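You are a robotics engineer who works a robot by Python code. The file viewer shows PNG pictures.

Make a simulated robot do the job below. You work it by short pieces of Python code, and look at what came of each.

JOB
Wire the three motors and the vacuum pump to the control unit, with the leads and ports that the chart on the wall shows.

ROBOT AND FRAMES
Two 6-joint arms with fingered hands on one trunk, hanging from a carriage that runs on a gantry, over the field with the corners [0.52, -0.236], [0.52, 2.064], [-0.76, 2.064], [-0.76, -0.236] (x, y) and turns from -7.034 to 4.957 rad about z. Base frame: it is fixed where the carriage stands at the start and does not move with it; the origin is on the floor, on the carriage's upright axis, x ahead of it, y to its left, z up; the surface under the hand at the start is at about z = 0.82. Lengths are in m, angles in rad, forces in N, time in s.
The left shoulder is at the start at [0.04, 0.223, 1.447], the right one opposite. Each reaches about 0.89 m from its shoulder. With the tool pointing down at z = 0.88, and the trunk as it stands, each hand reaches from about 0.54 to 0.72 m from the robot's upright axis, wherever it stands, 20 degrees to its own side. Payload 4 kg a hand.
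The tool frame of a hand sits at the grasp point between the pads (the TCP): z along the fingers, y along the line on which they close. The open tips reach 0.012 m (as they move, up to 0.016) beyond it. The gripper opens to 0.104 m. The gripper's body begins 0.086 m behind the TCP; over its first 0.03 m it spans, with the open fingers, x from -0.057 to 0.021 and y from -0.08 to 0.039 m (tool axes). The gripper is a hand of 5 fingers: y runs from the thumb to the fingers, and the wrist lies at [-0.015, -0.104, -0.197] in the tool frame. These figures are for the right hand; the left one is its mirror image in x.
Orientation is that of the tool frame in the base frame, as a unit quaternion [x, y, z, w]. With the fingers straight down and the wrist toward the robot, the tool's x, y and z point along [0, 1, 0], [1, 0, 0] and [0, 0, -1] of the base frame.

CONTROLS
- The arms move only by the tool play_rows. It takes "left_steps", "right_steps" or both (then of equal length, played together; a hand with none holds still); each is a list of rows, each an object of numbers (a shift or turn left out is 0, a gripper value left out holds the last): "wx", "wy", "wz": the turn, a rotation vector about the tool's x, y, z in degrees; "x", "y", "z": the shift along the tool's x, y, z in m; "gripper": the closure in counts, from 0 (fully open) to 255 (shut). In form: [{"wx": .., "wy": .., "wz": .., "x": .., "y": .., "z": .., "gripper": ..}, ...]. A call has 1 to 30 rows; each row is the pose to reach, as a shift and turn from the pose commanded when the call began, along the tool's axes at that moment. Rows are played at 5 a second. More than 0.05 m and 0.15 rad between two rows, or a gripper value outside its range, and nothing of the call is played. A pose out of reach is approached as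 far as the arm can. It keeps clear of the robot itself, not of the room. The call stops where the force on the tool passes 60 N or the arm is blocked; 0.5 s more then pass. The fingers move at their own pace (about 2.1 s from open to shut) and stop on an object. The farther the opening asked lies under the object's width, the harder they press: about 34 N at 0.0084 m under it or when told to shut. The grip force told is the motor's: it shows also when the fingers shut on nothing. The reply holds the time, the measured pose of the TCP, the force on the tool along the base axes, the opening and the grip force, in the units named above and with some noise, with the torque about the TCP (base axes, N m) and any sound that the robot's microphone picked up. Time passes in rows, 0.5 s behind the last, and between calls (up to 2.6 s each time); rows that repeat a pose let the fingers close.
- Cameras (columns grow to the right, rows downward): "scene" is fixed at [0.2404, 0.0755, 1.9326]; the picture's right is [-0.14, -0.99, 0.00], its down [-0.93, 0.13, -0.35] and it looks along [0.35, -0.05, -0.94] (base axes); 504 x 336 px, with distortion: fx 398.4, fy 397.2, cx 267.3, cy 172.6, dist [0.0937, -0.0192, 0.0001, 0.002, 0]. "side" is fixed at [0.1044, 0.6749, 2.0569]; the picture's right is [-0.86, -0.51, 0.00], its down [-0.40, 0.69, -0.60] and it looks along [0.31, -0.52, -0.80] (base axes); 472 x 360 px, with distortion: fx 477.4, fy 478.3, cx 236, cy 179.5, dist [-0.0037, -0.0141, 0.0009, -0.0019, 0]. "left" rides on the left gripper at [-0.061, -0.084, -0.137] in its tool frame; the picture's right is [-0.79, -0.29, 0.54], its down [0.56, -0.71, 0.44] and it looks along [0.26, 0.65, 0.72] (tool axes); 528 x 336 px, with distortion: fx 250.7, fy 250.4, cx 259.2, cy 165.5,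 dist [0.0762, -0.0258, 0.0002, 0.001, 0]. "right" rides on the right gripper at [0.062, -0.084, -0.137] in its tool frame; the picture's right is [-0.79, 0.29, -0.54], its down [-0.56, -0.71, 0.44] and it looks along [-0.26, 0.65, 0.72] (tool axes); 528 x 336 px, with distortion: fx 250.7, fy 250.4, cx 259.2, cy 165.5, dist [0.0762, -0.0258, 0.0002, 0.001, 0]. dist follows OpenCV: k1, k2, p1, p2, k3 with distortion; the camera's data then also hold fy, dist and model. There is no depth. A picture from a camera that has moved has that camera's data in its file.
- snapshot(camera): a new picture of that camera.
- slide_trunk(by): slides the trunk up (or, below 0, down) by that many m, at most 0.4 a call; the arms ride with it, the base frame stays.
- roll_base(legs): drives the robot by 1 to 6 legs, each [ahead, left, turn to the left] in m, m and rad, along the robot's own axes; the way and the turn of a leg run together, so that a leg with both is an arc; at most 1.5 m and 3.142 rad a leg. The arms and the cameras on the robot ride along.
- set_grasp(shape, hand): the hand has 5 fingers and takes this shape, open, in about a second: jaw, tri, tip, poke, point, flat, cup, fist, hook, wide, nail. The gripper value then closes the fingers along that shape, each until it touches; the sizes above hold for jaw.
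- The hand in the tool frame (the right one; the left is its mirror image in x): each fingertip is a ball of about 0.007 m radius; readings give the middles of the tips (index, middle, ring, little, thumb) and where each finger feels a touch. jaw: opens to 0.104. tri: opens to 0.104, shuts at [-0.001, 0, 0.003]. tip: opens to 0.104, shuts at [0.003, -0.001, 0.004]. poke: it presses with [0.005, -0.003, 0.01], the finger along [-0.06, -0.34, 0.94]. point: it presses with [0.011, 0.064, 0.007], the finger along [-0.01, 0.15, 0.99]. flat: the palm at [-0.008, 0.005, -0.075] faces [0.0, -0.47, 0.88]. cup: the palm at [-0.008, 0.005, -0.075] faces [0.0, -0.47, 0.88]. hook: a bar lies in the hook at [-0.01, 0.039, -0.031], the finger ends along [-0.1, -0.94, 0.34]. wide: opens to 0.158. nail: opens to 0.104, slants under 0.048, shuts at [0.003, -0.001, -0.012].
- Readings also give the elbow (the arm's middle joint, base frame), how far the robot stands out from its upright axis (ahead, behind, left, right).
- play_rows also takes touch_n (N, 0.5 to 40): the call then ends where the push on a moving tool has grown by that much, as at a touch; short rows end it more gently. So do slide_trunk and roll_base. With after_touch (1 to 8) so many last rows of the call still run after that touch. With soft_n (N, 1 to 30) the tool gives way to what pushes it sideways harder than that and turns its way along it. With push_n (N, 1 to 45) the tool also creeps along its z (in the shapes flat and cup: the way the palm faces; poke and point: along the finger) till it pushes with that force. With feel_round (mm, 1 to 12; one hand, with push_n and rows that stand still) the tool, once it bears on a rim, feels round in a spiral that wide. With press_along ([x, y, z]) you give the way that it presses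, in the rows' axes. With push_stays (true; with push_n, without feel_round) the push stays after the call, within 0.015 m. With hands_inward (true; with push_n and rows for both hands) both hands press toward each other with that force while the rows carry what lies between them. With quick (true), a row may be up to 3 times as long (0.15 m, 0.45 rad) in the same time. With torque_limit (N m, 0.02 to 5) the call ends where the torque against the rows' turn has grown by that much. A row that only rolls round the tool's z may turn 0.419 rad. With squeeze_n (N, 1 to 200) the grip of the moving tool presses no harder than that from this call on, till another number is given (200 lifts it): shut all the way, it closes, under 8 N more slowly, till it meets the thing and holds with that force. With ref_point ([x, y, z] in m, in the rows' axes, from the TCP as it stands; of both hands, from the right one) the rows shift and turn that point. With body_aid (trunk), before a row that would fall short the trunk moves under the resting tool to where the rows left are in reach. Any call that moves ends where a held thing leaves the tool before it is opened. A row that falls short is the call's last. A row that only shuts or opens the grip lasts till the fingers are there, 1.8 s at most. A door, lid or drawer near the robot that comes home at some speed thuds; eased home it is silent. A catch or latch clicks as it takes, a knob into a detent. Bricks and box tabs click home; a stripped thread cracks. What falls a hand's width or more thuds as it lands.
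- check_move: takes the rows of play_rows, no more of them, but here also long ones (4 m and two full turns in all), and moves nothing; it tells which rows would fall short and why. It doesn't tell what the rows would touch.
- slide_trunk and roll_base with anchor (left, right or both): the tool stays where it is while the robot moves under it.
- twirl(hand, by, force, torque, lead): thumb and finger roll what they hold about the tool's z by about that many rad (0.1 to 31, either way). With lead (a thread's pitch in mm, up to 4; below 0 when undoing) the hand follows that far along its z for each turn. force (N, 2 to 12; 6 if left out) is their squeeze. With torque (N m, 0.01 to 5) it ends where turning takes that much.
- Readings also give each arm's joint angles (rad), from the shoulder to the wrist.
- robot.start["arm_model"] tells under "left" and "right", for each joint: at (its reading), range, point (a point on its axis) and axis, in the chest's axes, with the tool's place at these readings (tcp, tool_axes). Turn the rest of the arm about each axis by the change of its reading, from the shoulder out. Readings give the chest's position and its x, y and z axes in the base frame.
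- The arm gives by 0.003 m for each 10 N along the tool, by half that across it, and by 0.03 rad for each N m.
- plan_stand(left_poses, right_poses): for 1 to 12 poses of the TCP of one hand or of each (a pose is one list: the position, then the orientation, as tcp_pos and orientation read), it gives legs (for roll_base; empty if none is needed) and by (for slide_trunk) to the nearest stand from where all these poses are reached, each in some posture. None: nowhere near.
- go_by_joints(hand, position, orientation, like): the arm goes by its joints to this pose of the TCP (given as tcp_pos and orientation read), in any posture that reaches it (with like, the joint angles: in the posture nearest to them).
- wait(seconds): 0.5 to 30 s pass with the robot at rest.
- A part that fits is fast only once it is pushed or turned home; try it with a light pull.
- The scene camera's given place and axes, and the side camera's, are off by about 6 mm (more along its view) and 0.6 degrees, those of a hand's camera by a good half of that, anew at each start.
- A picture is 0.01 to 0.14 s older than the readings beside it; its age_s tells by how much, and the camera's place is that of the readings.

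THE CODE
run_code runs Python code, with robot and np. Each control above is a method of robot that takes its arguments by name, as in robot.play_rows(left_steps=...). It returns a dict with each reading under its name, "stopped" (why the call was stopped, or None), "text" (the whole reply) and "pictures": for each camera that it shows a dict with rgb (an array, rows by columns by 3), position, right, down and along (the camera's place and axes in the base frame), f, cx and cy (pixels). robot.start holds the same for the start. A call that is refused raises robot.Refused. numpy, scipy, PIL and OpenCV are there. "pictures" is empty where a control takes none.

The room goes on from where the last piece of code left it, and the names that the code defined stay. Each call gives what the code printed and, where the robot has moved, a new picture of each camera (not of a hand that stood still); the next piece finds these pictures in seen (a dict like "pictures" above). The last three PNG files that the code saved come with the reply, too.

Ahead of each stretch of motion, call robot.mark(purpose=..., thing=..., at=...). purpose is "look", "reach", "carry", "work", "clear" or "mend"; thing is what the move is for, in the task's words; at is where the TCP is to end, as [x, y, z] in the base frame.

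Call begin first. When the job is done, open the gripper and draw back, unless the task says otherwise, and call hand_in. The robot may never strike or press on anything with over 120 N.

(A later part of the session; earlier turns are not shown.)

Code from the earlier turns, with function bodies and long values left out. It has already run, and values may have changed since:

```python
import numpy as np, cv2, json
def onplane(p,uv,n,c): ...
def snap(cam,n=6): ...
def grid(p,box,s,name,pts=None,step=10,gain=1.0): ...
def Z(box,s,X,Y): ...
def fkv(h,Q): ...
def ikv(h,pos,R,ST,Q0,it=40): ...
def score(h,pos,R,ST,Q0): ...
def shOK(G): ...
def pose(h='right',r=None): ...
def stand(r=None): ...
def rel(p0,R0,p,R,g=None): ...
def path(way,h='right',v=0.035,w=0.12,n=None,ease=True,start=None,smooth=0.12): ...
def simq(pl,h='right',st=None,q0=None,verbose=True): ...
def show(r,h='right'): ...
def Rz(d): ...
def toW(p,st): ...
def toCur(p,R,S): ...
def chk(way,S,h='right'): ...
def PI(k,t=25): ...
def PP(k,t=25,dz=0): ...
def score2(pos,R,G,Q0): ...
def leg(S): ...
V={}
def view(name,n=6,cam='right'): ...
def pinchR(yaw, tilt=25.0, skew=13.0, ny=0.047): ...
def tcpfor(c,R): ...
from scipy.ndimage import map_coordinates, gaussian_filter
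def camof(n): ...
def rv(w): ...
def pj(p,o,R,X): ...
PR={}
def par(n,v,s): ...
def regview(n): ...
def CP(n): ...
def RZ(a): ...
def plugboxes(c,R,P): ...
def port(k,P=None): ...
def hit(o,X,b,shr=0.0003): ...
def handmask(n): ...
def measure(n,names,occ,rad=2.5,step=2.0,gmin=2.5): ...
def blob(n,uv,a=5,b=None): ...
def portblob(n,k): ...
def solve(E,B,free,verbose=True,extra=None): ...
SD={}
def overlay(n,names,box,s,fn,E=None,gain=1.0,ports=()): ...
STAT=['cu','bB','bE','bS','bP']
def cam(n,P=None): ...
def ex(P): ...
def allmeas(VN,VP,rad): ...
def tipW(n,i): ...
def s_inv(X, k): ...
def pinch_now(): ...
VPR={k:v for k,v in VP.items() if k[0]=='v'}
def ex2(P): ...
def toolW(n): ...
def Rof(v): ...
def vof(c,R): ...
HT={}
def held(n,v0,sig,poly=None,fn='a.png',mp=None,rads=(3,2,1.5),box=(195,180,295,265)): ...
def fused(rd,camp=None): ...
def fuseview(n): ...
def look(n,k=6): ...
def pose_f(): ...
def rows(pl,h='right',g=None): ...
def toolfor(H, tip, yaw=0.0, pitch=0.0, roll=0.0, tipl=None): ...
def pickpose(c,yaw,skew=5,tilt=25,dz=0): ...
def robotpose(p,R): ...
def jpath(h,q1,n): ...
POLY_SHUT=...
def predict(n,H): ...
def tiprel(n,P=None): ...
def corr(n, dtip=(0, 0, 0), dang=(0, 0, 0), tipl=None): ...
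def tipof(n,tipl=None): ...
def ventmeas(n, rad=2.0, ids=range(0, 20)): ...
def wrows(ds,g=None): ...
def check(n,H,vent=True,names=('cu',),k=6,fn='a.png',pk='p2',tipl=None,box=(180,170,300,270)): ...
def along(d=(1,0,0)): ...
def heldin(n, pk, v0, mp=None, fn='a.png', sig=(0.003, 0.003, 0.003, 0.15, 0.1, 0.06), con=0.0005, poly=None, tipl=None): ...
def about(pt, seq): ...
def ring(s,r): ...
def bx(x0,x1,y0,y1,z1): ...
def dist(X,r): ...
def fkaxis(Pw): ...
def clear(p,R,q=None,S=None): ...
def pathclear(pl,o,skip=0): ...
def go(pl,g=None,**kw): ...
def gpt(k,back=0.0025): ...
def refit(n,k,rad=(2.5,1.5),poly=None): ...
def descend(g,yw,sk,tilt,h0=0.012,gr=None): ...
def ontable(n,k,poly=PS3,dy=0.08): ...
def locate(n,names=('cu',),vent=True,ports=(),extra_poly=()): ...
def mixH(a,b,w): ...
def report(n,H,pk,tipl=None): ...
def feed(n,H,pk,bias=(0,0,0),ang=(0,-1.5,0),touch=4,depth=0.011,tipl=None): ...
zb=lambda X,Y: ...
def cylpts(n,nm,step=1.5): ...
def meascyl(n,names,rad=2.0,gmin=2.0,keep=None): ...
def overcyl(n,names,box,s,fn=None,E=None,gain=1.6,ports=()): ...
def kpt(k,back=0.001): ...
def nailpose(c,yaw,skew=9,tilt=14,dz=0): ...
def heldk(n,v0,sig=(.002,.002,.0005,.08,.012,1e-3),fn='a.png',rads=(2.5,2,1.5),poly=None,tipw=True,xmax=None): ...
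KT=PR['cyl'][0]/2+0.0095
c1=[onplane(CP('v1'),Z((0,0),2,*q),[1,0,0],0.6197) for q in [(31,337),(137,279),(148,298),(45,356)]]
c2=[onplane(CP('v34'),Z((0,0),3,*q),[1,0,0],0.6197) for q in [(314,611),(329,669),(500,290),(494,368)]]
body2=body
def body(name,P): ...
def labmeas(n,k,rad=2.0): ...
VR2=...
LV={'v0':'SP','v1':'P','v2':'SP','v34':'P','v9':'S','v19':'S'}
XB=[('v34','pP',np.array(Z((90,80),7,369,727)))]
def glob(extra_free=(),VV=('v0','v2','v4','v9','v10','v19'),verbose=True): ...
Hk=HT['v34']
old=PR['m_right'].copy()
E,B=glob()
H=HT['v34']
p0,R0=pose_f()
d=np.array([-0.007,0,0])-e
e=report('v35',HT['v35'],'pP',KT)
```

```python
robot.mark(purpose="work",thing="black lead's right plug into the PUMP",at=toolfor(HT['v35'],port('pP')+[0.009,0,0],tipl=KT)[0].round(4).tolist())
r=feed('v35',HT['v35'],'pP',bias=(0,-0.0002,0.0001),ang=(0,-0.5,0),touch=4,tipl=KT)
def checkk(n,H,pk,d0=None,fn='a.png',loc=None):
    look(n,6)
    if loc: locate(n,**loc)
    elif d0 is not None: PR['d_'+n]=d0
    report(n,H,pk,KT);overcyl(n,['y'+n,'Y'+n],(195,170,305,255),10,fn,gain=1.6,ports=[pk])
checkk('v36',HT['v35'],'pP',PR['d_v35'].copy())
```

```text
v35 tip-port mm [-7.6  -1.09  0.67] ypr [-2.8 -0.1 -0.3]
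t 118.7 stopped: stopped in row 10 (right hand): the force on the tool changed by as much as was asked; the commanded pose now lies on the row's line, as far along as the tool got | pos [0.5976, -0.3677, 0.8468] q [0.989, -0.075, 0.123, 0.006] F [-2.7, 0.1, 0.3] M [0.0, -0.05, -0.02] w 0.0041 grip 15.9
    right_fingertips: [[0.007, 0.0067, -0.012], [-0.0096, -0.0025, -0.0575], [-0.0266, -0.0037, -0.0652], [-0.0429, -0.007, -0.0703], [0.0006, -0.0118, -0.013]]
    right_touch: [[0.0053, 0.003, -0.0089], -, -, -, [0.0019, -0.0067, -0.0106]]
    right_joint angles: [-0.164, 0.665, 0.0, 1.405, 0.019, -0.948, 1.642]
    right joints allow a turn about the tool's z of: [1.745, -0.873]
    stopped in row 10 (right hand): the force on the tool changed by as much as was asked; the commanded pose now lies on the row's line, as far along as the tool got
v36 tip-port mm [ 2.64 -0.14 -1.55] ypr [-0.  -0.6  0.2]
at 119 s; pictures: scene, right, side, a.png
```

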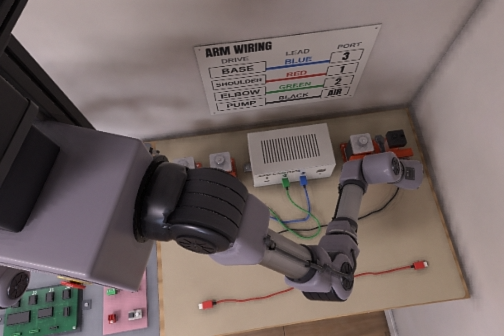

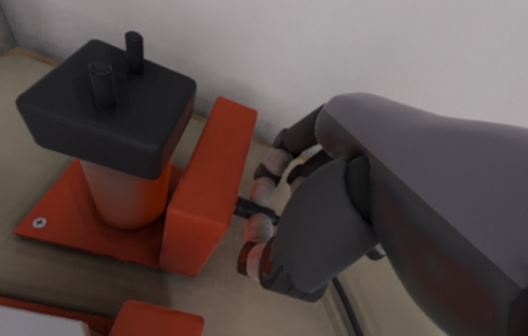

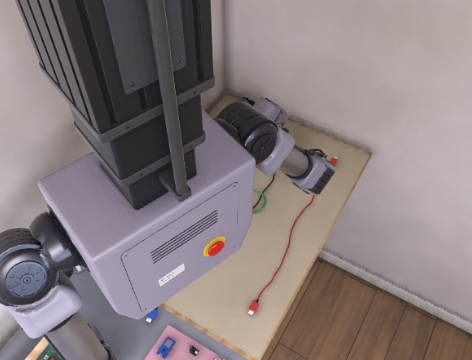

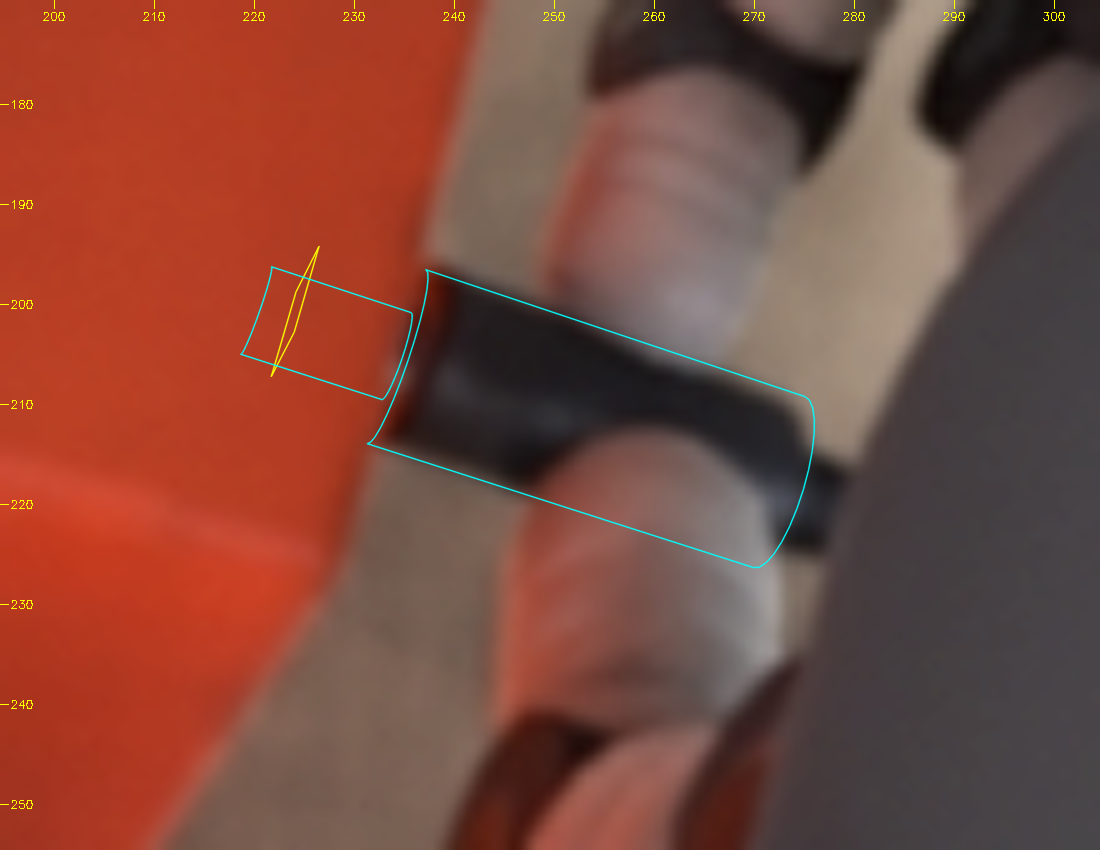

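```python
r=show(robot.play_rows(right_steps=wrows([(0,0,0.0003),(0,0,0.0006)]+[(0,0,0.0006)]*4),push_n=8,press_along=along(),squeeze_n=22))
checkk('v37',HT['v35'],'pP',PR['d_v35'].copy())
```

```text
t 120.1 stopped: None | pos [0.5988, -0.368, 0.8459] q [0.99, -0.076, 0.122, 0.006] F [-7.3, -0.5, -0.1] M [0.02, -0.12, -0.02] w 0.0041 grip 22.4
    right_mean force: [-5.69, -1.48, -0.39]
    right_fingertips: [[0.007, 0.0067, -0.012], [-0.0096, -0.0025, -0.0575], [-0.0266, -0.0037, -0.0652], [-0.0429, -0.007, -0.0703], [-0.0009, -0.0111, -0.0133]]
    right_touch: [[0.0038, 0.0034, -0.0098], -, -, -, [0.0009, -0.0066, -0.0104]]
    right_joint angles: [-0.15, 0.658, 0.0, 1.396, 0.016, -0.953, 1.635]
    right joints allow a turn about the tool's z of: [1.745, -0.873]
v37 tip-port mm [ 4.51  0.04 -1.66] ypr [-0.2 -0.5  0.2]
at 120 s; pictures: scene, side, a.png
```

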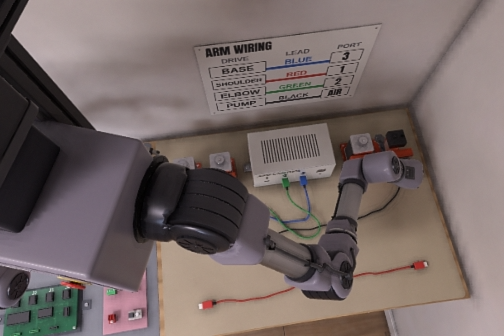

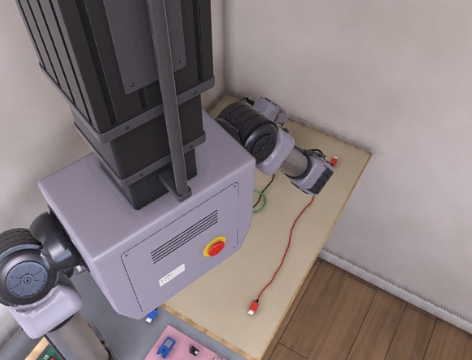

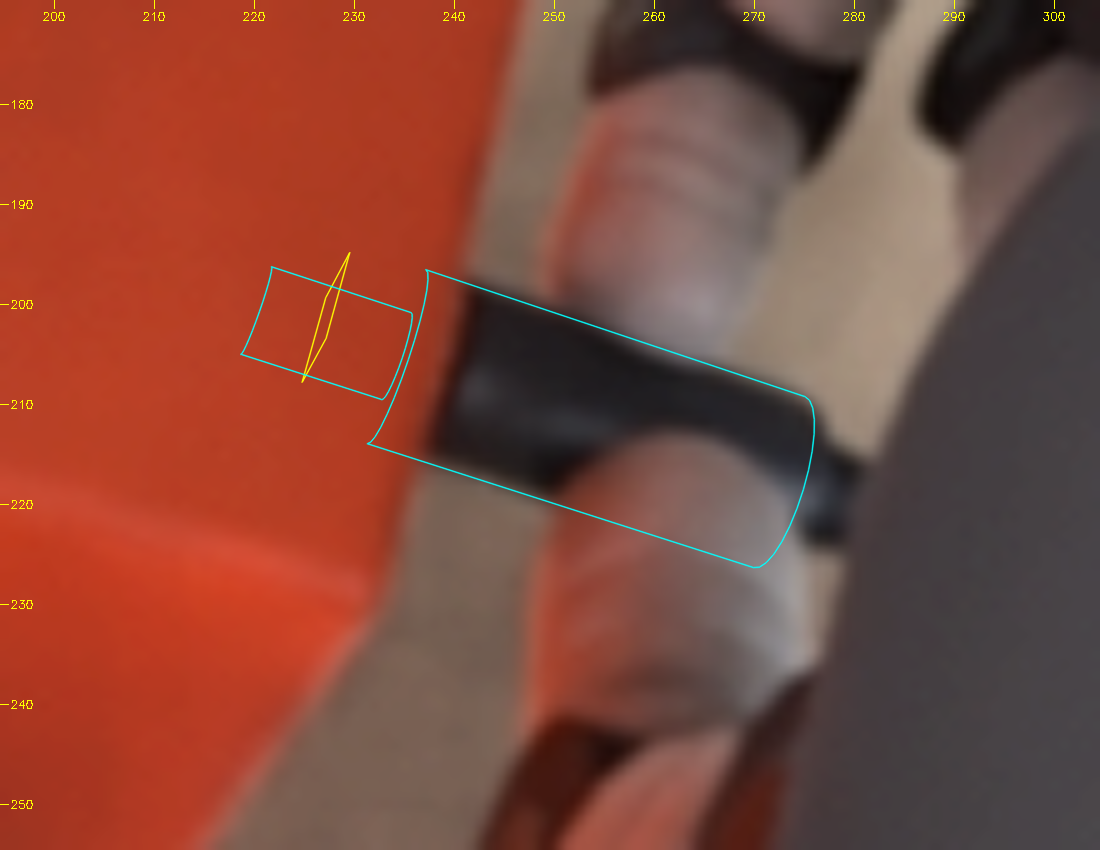

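```python
r=show(robot.play_rows(right_steps=wrows([(0,-0.0002,0.0006),(0,-0.0004,0.0012),(0,-0.0004,0.0015)]+[(0,-0.0004,0.0015)]*6),push_n=14,press_along=along(),squeeze_n=26))
checkk('v38',HT['v35'],'pP',PR['d_v35'].copy())
```

```text
t 122.2 stopped: None | pos [0.6004, -0.369, 0.848] q [0.99, -0.077, 0.12, 0.006] F [-12.7, -1.2, 0.8] M [0.01, -0.17, -0.05] w 0.0032 grip 26.4
    right_mean force: [-12.41, -2.1, -0.35]
    right_fingertips: [[0.007, 0.0067, -0.012], [-0.0096, -0.0025, -0.0575], [-0.0266, -0.0037, -0.0652], [-0.0429, -0.007, -0.0703], [-0.0019, -0.0109, -0.0133]]
    right_touch: [[0.0047, 0.0026, -0.009], -, -, -, [0.0001, -0.006, -0.0094]]
    right_joint angles: [-0.136, 0.651, 0.0, 1.391, 0.014, -0.963, 1.625]
    right joints allow a turn about the tool's z of: [1.745, -0.873]
v38 tip-port mm [ 6.72 -0.43 -1.09] ypr [-0.3 -0.3  0.3]
at 122 s; pictures: scene, side, a.png
```

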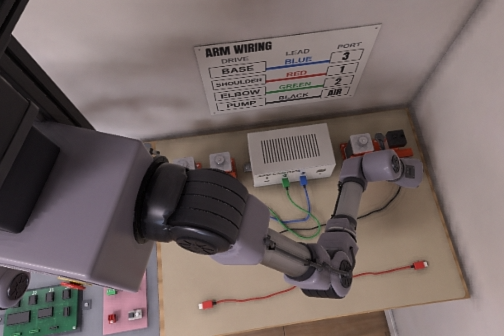

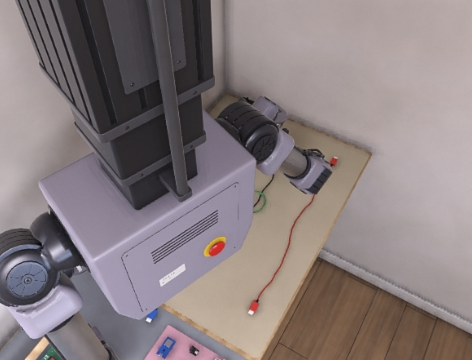

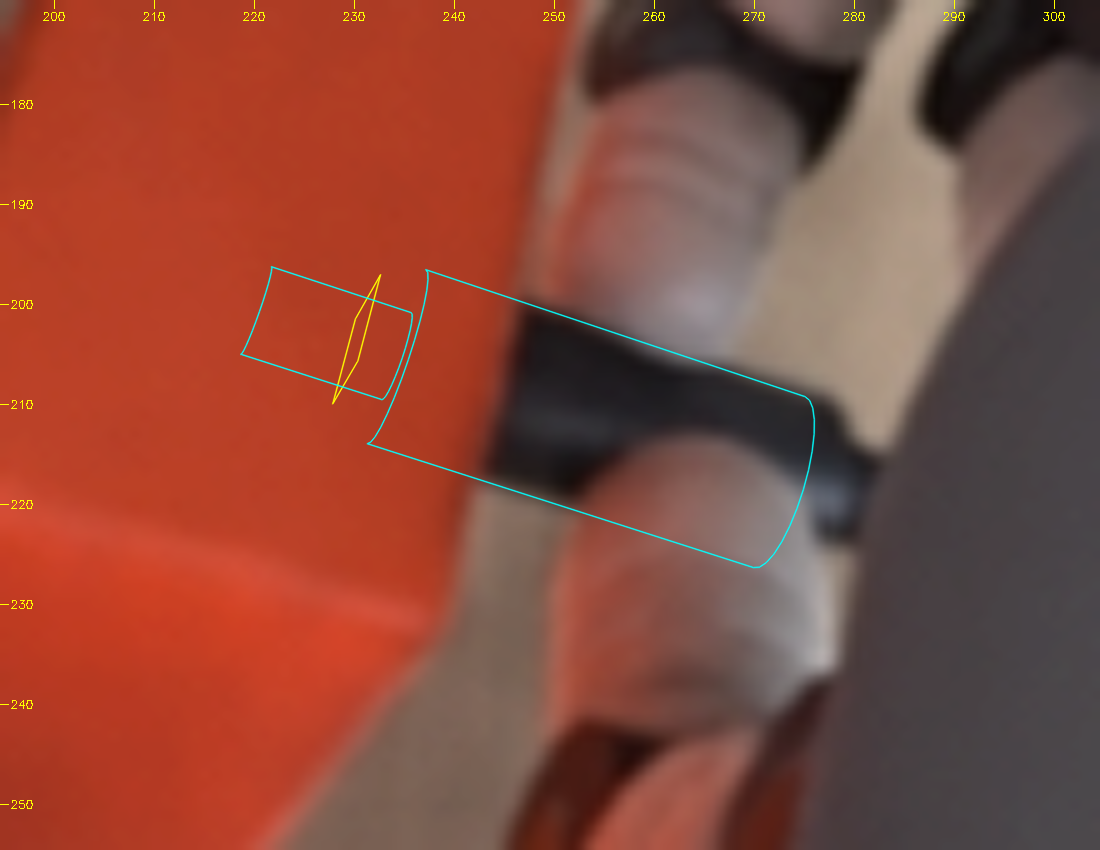

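```python
seq=[(0,-0.0004*t,0,-1.5*t,-1.5*t,0) for t in (0.3,0.6,1,1,1,1,1,1)]
r=show(robot.play_rows(right_steps=about(port('pP')+[0.002,0,0],seq),push_n=18,press_along=along(),squeeze_n=30))
checkk('v39',HT['v35'],'pP',PR['d_v35'].copy())
```

```text
t 124.1 stopped: None | pos [0.6016, -0.3689, 0.8458] q [0.988, -0.089, 0.129, 0.007] F [-17.5, -0.5, 1.8] M [0.03, -0.17, 0.01] w 0.0032 grip 29.8
    right_mean force: [-17.12, -0.22, 0.93]
    right_fingertips: [[0.007, 0.0067, -0.012], [-0.0096, -0.0025, -0.0575], [-0.0266, -0.0037, -0.0652], [-0.0429, -0.007, -0.0703], [-0.0012, -0.0102, -0.0141]]
    right_touch: [[0.0038, 0.0027, -0.0095], -, -, -, [-0.0002, -0.0057, -0.0098]]
    right_joint angles: [-0.134, 0.644, 0.0, 1.388, 0.002, -0.96, 1.66]
    right joints allow a turn about the tool's z of: [1.745, -0.873]
v39 tip-port mm [ 7.73 -0.81 -1.52] ypr [-1.7 -1.4  0.2]
at 124 s; pictures: scene, side, a.png
```

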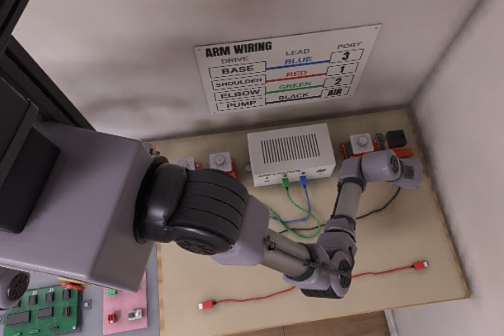

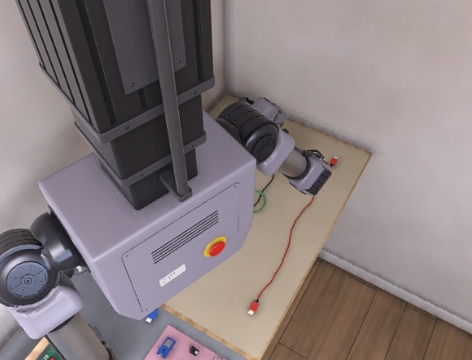

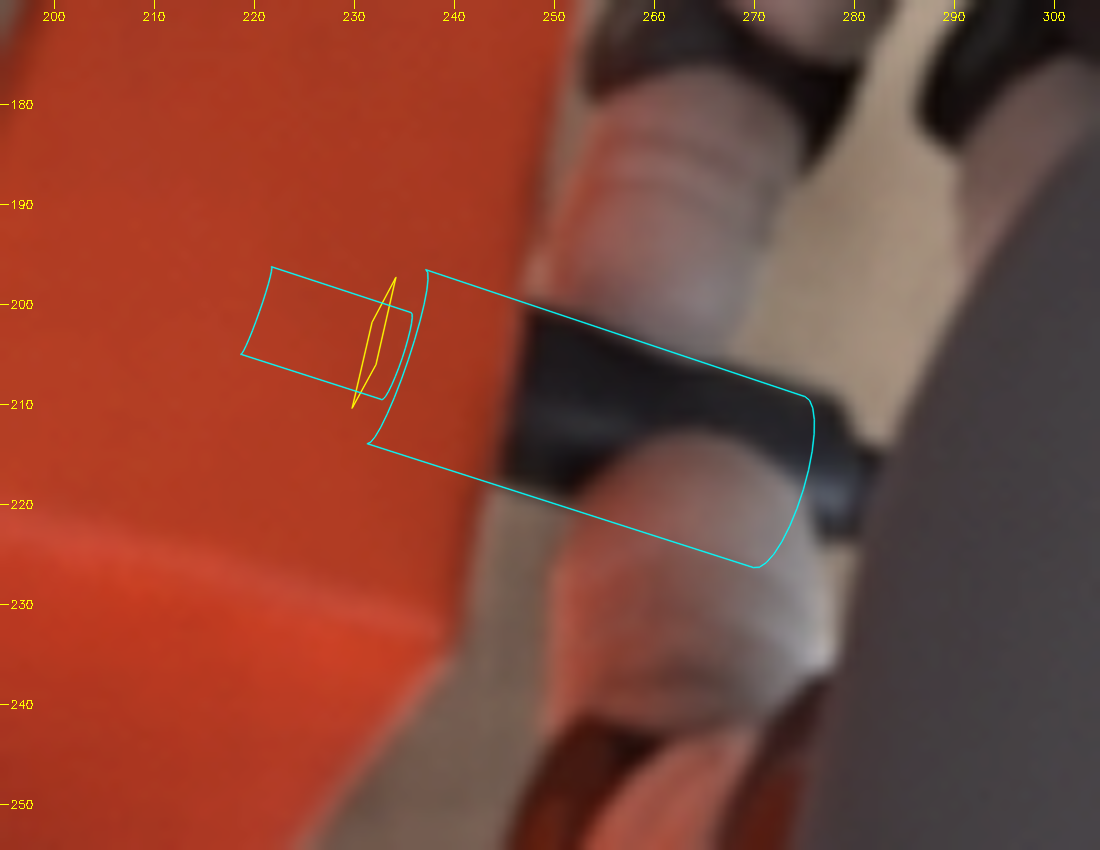

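```python
seq=[(0,0,0,0,0.8,0),(0,0,0,0,1.8,0),(0,0,0,0.8,2.6,0),(0,0,0,1.2,2.6,0),(0,0,0,0.6,2.0,0),(0,0,0,-0.4,1.6,0),(0,0,0,0,1.6,0),(0,0,0,0,1.6,0),(0,0,0,0,1.6,0)]
r=show(robot.play_rows(right_steps=about(port('pP')+[0.002,0,0],seq),push_n=22,press_along=along()))
checkk('v40',HT['v35'],'pP',PR['d_v35'].copy())
```

```text
t 126.1 stopped: None | pos [0.6079, -0.3719, 0.848] q [0.989, -0.092, 0.115, 0.009] F [-20.7, -4.2, 0.1] M [0.06, -0.22, -0.09] w 0.0018 grip 30.0
    right_mean force: [-19.71, -3.73, 0.36]
    right_fingertips: [[0.0064, 0.0075, -0.0125], [-0.0096, -0.0025, -0.0575], [-0.0266, -0.0037, -0.0652], [-0.0429, -0.007, -0.0703], [-0.0066, -0.0084, -0.016]]
    right_touch: [[0.0039, 0.0031, -0.0097], -, -, -, [-0.0042, -0.0041, -0.0115]]
    right_joint angles: [-0.093, 0.625, 0.0, 1.368, -0.016, -0.998, 1.625]
    right joints allow a turn about the tool's z of: [1.571, -0.873]
v40 tip-port mm [13.63 -3.42 -0.94] ypr [-2.   0.3  0.1]
at 126 s; pictures: scene, right, side, a.png
```

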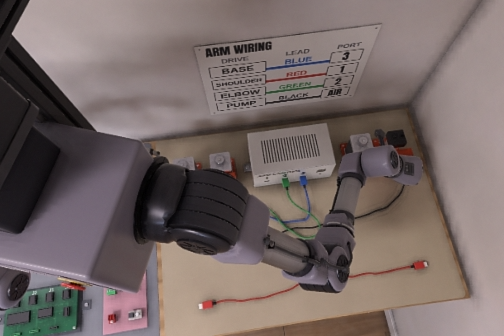

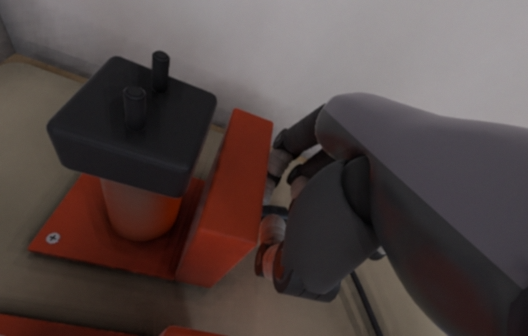

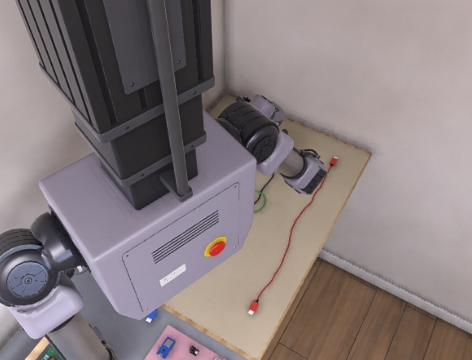

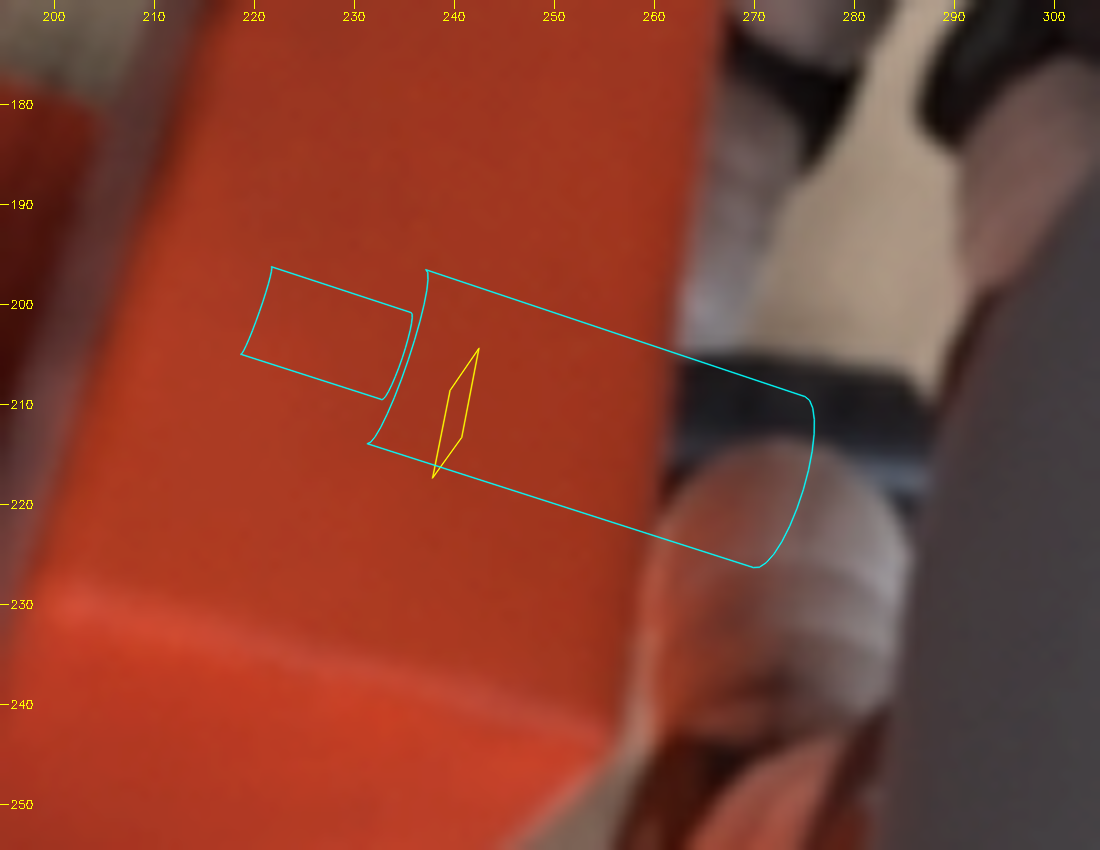

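```python
robot.mark(purpose="mend",thing="black lead's right plug into the PUMP",at=[0.585,-0.368,0.848])
ds=[(-0.002,0.0005,0),(-0.005,0.0015,0),(-0.009,0.0025,0.0003),(-0.014,0.003,0.0006),(-0.02,0.003,0.001),(-0.025,0.003,0.001),(-0.028,0.003,0.001)]
r=show(robot.play_rows(right_steps=wrows(ds),squeeze_n=16))
checkk('v41',HT['v35'],'pP',PR['d_v35'].copy())
overlay('v41',['LP','bP'],(100,40,330,336),3,'c.png',ports=['pP'],gain=1.5);
```

```text
t 128.0 stopped: None | pos [0.5921, -0.3653, 0.8504] q [0.989, -0.087, 0.122, 0.01] F [0.5, 0.3, 0.0] M [-0.01, -0.04, 0.02] w 0.0027 grip 16.1
    right_fingertips: [[0.0076, 0.0069, -0.0116], [-0.0096, -0.0025, -0.0575], [-0.0266, -0.0037, -0.0652], [-0.0429, -0.007, -0.0703], [-0.0034, -0.0097, -0.0137]]
    right_touch: [[0.0042, 0.0025, -0.009], -, -, -, [-0.0016, -0.0059, -0.0105]]
    right_joint angles: [-0.182, 0.668, 0.0, 1.431, 0.009, -0.979, 1.679]
    right joints allow a turn about the tool's z of: [1.92, -0.873]
v41 tip-port mm [-1.93  2.33  1.58] ypr [-1.6 -0.3  0.1]
at 128 s; pictures: scene, right, left, side, a.png, c.png
```

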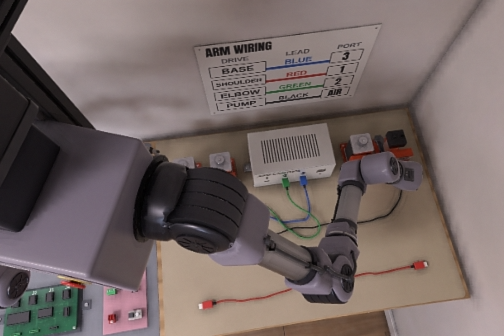

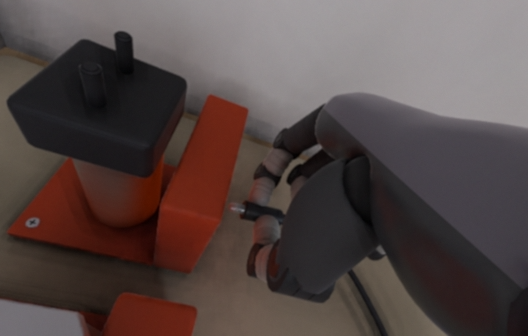

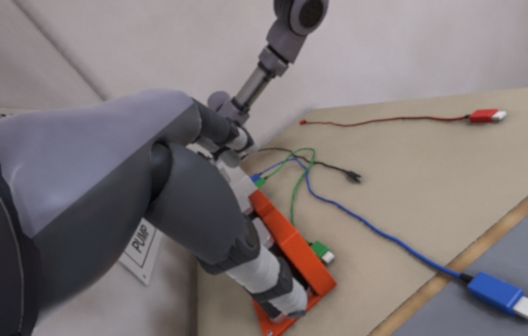

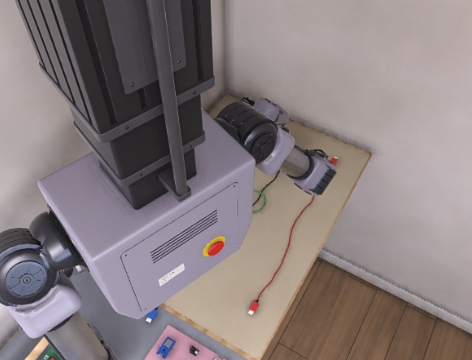

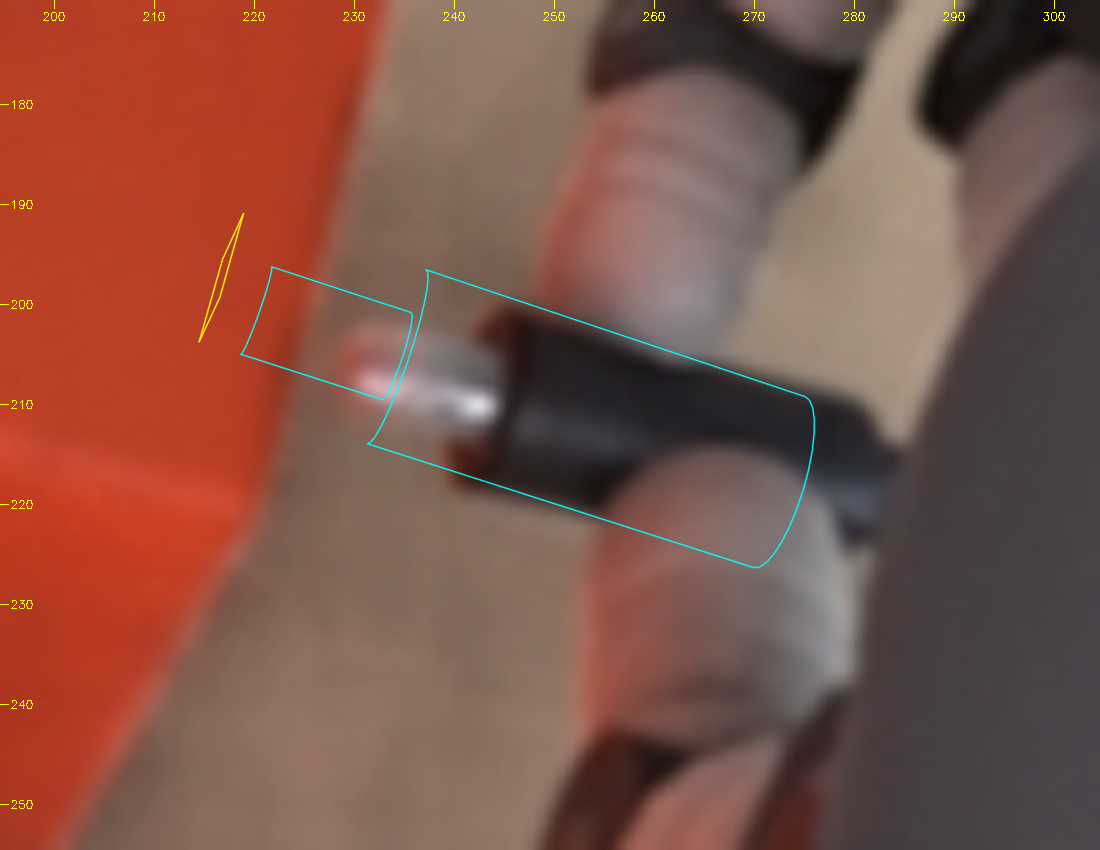

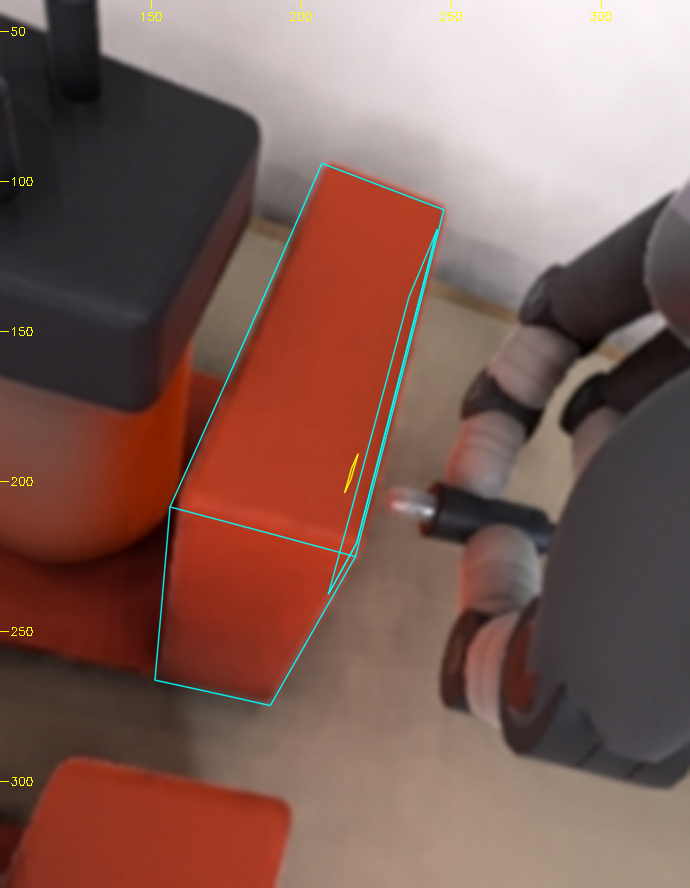

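```python
KT=PR['cyl'][0]/2+0.009
PN2=[[(246,199),(252,160),(330,88),(528,110),(528,336),(245,336),(250,228),(254,217),(263,212),(274,213),(281,222),(284,220),(287,205),(288,180),(277,190),(271,208),(262,208),(249,203)]]
v0=predict('v41',HT['v35']);v0[0]-=0.0045;v0[3]+=0.08;v0[1]+=0.0003
heldk('v41',v0,sig=(.002,.002,.0003,.06,.01,1e-3),poly=PN2,tipw=False,rads=(3,2.5,2,1.5));report('v41',HT['v41'],'pP',KT)
# hand pose against the box, by matching the outline of its top with the view where the socket was seen
def boxoff(n):
    V[n]['poly']=PN2;E=measure(n,['bP'],STAT,4.0,step=3,gmin=3);o,R=cam(n);out={}
    for e in E:
        c,Rb,hs=body('bP',PR);d=((e[3]-pj(V[n],o,R,c+(e[2]*hs)@Rb.T))*e[4]).sum(1)
        for u,dd in zip(e[2],d): out.setdefault(tuple(np.where(np.abs(u)==1,u,0).astype(int).tolist()),[]).append(dd)
    return {k:(round(float(np.median(v)),1),len(v)) for k,v in out.items()}
for n in ('v34','v35','v36','v38','v41'): print(n,boxoff(n))
```

```text
v41 centre [ 0.5906 -0.3618  0.8612] yaw,pitch [ 2.7 -0.4] sd [0.25 0.2  0.3 ] [0.8 0.6] in tool [ 0.0006 -0.0025 -0.0115] [ 0.947  -0.2245  0.2299] tips [[4.5, -10.7, 1.7], [-2.7, 8.0, 1.2]]
v41 tip-port mm [-7.78  3.98  1.58] ypr [ 2.7 -0.4  0.1]
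v34 {(0, -1, 1): (0.9, 14), (0, 1, -1): (0.6, 14), (0, 1, 1): (0.7, 12), (-1, 0, -1): (1.1, 14), (-1, 0, 1): (-2.1, 14), (1, 0, 1): (1.3, 14), (-1, -1, 0): (-1.5, 13), (-1, 1, 0): (2.1, 8), (1, 1, 0): (1.5, 14)}
v35 {(0, -1, 1): (1.2, 14), (0, 1, -1): (1.9, 12), (0, 1, 1): (2.7, 11), (-1, 0, 1): (-0.3, 14), (1, 0, 1): (-0.9, 14), (-1, 1, 0): (-0.5, 14), (1, 1, 0): (2.4, 14)}
v36 {(0, -1, 1): (0.8, 13), (0, 1, -1): (1.4, 12), (0, 1, 1): (1.7, 14), (-1, 0, 1): (-0.4, 14), (1, 0, 1): (-0.9, 14), (-1, 1, 0): (-0.7, 14), (1, 1, 0): (1.7, 14)}
v38 {(0, -1, 1): (0.4, 13), (0, 1, -1): (-0.0, 12), (0, 1, 1): (1.0, 10), (-1, 0, 1): (-0.5, 9), (1, 0, 1): (-0.8, 14), (-1, 1, 0): (-0.7, 14), (1, 1, 0): (0.3, 14)}
v41 {(0, -1, 1): (1.2, 13), (0, 1, -1): (1.1, 12), (0, 1, 1): (2.0, 13), (-1, 0, 1): (-0.8, 14), (1, 0, 1): (-1.3, 14), (-1, 1, 0): (-0.3, 14), (1, 1, 0): (1.8, 13)}
at 128 s; pictures: a.png
```

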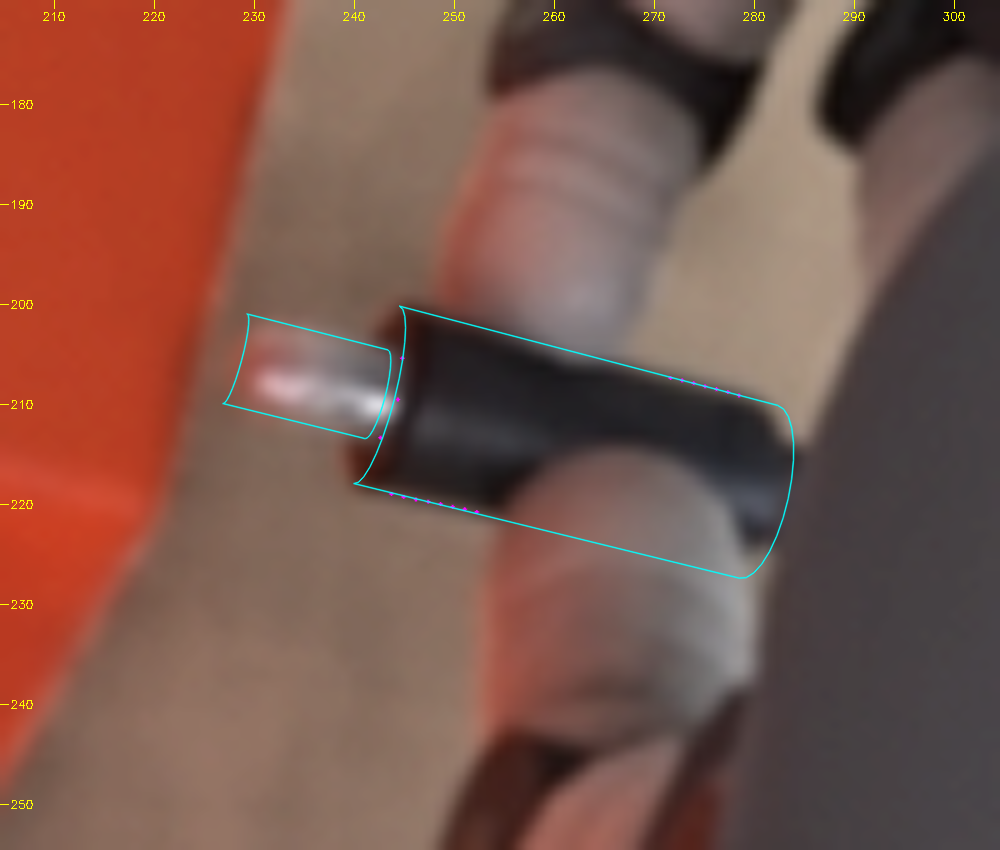

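```python
import inspect
from PIL import Image
for c,fn,s in [('right','a.png',3),('scene','b.png',3),('side','c.png',3)]:
    q=snap(c,4)
    im=Image.fromarray(q['rgb']);im=im.resize((im.width*s,im.height*s),Image.LANCZOS);im.save(fn)
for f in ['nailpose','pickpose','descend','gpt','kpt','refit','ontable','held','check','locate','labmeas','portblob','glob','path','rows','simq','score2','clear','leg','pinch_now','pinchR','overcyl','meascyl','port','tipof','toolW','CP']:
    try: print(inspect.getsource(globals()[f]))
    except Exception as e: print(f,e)
```

```text
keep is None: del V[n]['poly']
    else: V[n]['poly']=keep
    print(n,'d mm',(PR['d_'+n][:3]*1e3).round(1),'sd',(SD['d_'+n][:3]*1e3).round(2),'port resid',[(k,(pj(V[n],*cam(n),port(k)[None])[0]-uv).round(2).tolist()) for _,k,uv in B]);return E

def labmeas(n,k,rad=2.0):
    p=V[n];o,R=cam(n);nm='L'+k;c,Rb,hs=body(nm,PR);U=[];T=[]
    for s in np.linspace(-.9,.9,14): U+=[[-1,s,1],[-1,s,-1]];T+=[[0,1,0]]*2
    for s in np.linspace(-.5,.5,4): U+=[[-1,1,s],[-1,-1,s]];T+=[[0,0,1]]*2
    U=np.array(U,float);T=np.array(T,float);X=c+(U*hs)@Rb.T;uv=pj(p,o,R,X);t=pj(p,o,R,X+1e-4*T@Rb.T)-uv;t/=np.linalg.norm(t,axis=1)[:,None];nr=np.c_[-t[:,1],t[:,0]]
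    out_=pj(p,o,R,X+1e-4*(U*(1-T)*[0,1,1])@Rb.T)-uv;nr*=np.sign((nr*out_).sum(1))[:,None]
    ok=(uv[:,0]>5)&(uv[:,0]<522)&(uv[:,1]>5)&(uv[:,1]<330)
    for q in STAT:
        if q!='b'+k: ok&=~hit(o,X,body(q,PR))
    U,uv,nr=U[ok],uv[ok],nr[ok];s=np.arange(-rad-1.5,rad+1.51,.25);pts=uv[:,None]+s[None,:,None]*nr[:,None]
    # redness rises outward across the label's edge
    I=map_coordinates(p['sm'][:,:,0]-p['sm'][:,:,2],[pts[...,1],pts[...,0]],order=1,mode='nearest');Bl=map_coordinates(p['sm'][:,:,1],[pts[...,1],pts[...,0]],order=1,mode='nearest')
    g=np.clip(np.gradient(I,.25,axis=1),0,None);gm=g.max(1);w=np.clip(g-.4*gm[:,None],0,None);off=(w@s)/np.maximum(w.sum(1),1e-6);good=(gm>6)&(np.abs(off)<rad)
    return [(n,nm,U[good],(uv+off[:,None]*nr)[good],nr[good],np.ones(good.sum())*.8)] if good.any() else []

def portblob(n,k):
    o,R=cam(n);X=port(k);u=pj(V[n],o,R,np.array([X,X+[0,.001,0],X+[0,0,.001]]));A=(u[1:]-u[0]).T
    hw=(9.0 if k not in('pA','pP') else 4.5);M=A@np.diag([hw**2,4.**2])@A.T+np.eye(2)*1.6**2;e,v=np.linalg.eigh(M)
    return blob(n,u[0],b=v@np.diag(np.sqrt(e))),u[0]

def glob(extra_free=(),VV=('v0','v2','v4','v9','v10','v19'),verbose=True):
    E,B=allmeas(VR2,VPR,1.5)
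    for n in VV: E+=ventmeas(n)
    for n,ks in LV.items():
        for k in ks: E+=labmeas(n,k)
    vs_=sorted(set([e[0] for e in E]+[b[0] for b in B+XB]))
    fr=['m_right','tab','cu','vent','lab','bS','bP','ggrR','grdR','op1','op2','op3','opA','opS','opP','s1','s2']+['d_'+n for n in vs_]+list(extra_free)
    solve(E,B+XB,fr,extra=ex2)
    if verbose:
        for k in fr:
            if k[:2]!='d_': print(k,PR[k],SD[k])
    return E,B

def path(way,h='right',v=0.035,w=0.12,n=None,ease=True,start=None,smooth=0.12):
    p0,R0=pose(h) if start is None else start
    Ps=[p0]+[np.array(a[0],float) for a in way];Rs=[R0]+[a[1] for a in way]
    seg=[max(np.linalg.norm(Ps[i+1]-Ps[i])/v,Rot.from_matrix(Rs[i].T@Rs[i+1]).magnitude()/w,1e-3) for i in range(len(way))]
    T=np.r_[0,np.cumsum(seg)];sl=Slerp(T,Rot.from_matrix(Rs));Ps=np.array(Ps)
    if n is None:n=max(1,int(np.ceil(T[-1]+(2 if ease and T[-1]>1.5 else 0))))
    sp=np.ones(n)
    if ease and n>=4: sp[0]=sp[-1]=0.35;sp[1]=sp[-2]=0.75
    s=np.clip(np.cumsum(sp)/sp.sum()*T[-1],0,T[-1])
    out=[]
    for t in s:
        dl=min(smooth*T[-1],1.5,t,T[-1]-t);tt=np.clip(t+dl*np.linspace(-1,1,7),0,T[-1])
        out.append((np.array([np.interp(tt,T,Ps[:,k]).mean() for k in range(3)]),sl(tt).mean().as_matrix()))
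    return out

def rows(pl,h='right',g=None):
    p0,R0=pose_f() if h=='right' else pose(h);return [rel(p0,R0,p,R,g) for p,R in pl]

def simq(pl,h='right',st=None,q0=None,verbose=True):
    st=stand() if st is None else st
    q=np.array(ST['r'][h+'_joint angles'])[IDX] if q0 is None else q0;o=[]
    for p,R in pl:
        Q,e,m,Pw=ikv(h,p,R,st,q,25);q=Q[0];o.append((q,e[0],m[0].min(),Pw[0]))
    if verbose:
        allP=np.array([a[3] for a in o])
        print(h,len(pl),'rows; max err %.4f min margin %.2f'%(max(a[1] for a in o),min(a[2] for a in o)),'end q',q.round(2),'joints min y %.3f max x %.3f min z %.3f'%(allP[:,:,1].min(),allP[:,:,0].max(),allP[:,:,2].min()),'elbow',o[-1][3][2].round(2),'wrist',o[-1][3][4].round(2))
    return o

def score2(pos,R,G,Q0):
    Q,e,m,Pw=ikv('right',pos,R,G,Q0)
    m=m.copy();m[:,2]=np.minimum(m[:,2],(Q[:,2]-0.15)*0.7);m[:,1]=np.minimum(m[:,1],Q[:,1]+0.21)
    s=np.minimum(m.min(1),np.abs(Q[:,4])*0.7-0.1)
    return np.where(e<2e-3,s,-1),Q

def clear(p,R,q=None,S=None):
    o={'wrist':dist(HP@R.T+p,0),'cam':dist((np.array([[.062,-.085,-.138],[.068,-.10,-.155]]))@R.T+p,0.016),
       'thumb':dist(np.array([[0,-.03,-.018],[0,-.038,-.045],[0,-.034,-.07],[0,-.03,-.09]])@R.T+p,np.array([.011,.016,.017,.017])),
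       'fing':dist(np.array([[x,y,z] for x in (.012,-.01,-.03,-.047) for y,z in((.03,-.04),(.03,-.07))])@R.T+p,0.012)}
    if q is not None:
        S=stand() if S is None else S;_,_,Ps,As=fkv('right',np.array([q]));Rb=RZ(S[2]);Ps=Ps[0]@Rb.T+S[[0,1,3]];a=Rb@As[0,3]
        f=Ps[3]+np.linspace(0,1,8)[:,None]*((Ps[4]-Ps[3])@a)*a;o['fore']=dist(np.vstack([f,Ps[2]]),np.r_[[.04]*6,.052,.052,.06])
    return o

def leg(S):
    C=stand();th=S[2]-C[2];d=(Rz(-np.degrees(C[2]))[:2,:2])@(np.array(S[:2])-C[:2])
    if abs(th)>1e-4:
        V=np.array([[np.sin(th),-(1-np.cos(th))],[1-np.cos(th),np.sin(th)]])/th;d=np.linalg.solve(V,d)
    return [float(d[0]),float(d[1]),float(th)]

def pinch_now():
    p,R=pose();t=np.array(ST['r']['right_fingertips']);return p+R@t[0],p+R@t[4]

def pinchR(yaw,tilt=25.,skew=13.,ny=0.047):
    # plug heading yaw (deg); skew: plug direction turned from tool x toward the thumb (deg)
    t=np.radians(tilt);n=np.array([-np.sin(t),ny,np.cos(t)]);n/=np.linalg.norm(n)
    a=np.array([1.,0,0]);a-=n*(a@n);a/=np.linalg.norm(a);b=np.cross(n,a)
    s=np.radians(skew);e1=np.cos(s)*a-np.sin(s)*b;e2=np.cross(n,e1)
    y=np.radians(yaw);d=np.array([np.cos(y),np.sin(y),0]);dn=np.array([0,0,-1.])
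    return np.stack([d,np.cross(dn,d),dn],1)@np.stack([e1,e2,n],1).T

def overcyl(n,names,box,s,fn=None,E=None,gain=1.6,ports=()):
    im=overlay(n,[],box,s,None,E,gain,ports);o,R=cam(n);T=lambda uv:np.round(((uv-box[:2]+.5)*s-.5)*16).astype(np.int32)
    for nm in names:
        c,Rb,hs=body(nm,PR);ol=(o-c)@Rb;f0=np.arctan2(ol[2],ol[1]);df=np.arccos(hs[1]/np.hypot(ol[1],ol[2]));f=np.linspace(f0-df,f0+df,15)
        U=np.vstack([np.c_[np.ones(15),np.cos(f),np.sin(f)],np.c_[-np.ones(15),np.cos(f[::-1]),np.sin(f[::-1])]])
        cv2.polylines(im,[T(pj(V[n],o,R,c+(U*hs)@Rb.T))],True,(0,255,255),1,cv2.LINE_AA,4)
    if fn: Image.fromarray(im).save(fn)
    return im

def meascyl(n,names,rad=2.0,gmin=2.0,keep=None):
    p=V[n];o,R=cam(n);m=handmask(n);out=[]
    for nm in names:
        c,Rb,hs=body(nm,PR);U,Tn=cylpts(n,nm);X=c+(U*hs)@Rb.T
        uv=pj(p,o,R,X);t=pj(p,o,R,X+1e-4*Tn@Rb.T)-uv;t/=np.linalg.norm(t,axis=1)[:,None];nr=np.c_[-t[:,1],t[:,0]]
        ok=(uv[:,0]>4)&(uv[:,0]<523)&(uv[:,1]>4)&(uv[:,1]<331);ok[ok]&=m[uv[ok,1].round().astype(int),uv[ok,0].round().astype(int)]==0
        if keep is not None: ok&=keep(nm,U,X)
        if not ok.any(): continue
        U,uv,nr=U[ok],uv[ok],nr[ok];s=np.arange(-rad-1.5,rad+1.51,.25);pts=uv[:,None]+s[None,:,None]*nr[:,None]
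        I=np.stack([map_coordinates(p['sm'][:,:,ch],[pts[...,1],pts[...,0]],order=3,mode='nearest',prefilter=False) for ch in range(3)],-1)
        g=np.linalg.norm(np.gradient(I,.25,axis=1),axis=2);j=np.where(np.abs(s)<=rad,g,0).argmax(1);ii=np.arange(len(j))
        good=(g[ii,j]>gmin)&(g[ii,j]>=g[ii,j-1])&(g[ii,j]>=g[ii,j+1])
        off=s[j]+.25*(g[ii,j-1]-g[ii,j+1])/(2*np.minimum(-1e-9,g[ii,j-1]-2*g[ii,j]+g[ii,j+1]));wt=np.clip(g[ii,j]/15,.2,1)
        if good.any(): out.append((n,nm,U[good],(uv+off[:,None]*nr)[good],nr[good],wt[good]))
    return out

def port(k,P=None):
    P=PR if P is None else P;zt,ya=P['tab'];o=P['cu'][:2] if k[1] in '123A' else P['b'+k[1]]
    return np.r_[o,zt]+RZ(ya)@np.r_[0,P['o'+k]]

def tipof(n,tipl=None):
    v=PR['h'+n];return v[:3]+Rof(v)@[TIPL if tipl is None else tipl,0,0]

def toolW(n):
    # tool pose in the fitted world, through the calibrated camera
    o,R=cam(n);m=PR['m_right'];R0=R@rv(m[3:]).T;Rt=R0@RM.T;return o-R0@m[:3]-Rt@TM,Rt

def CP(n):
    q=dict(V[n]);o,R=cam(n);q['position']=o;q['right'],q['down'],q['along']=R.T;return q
at 128 s; pictures: a.png, b.png, c.png
```

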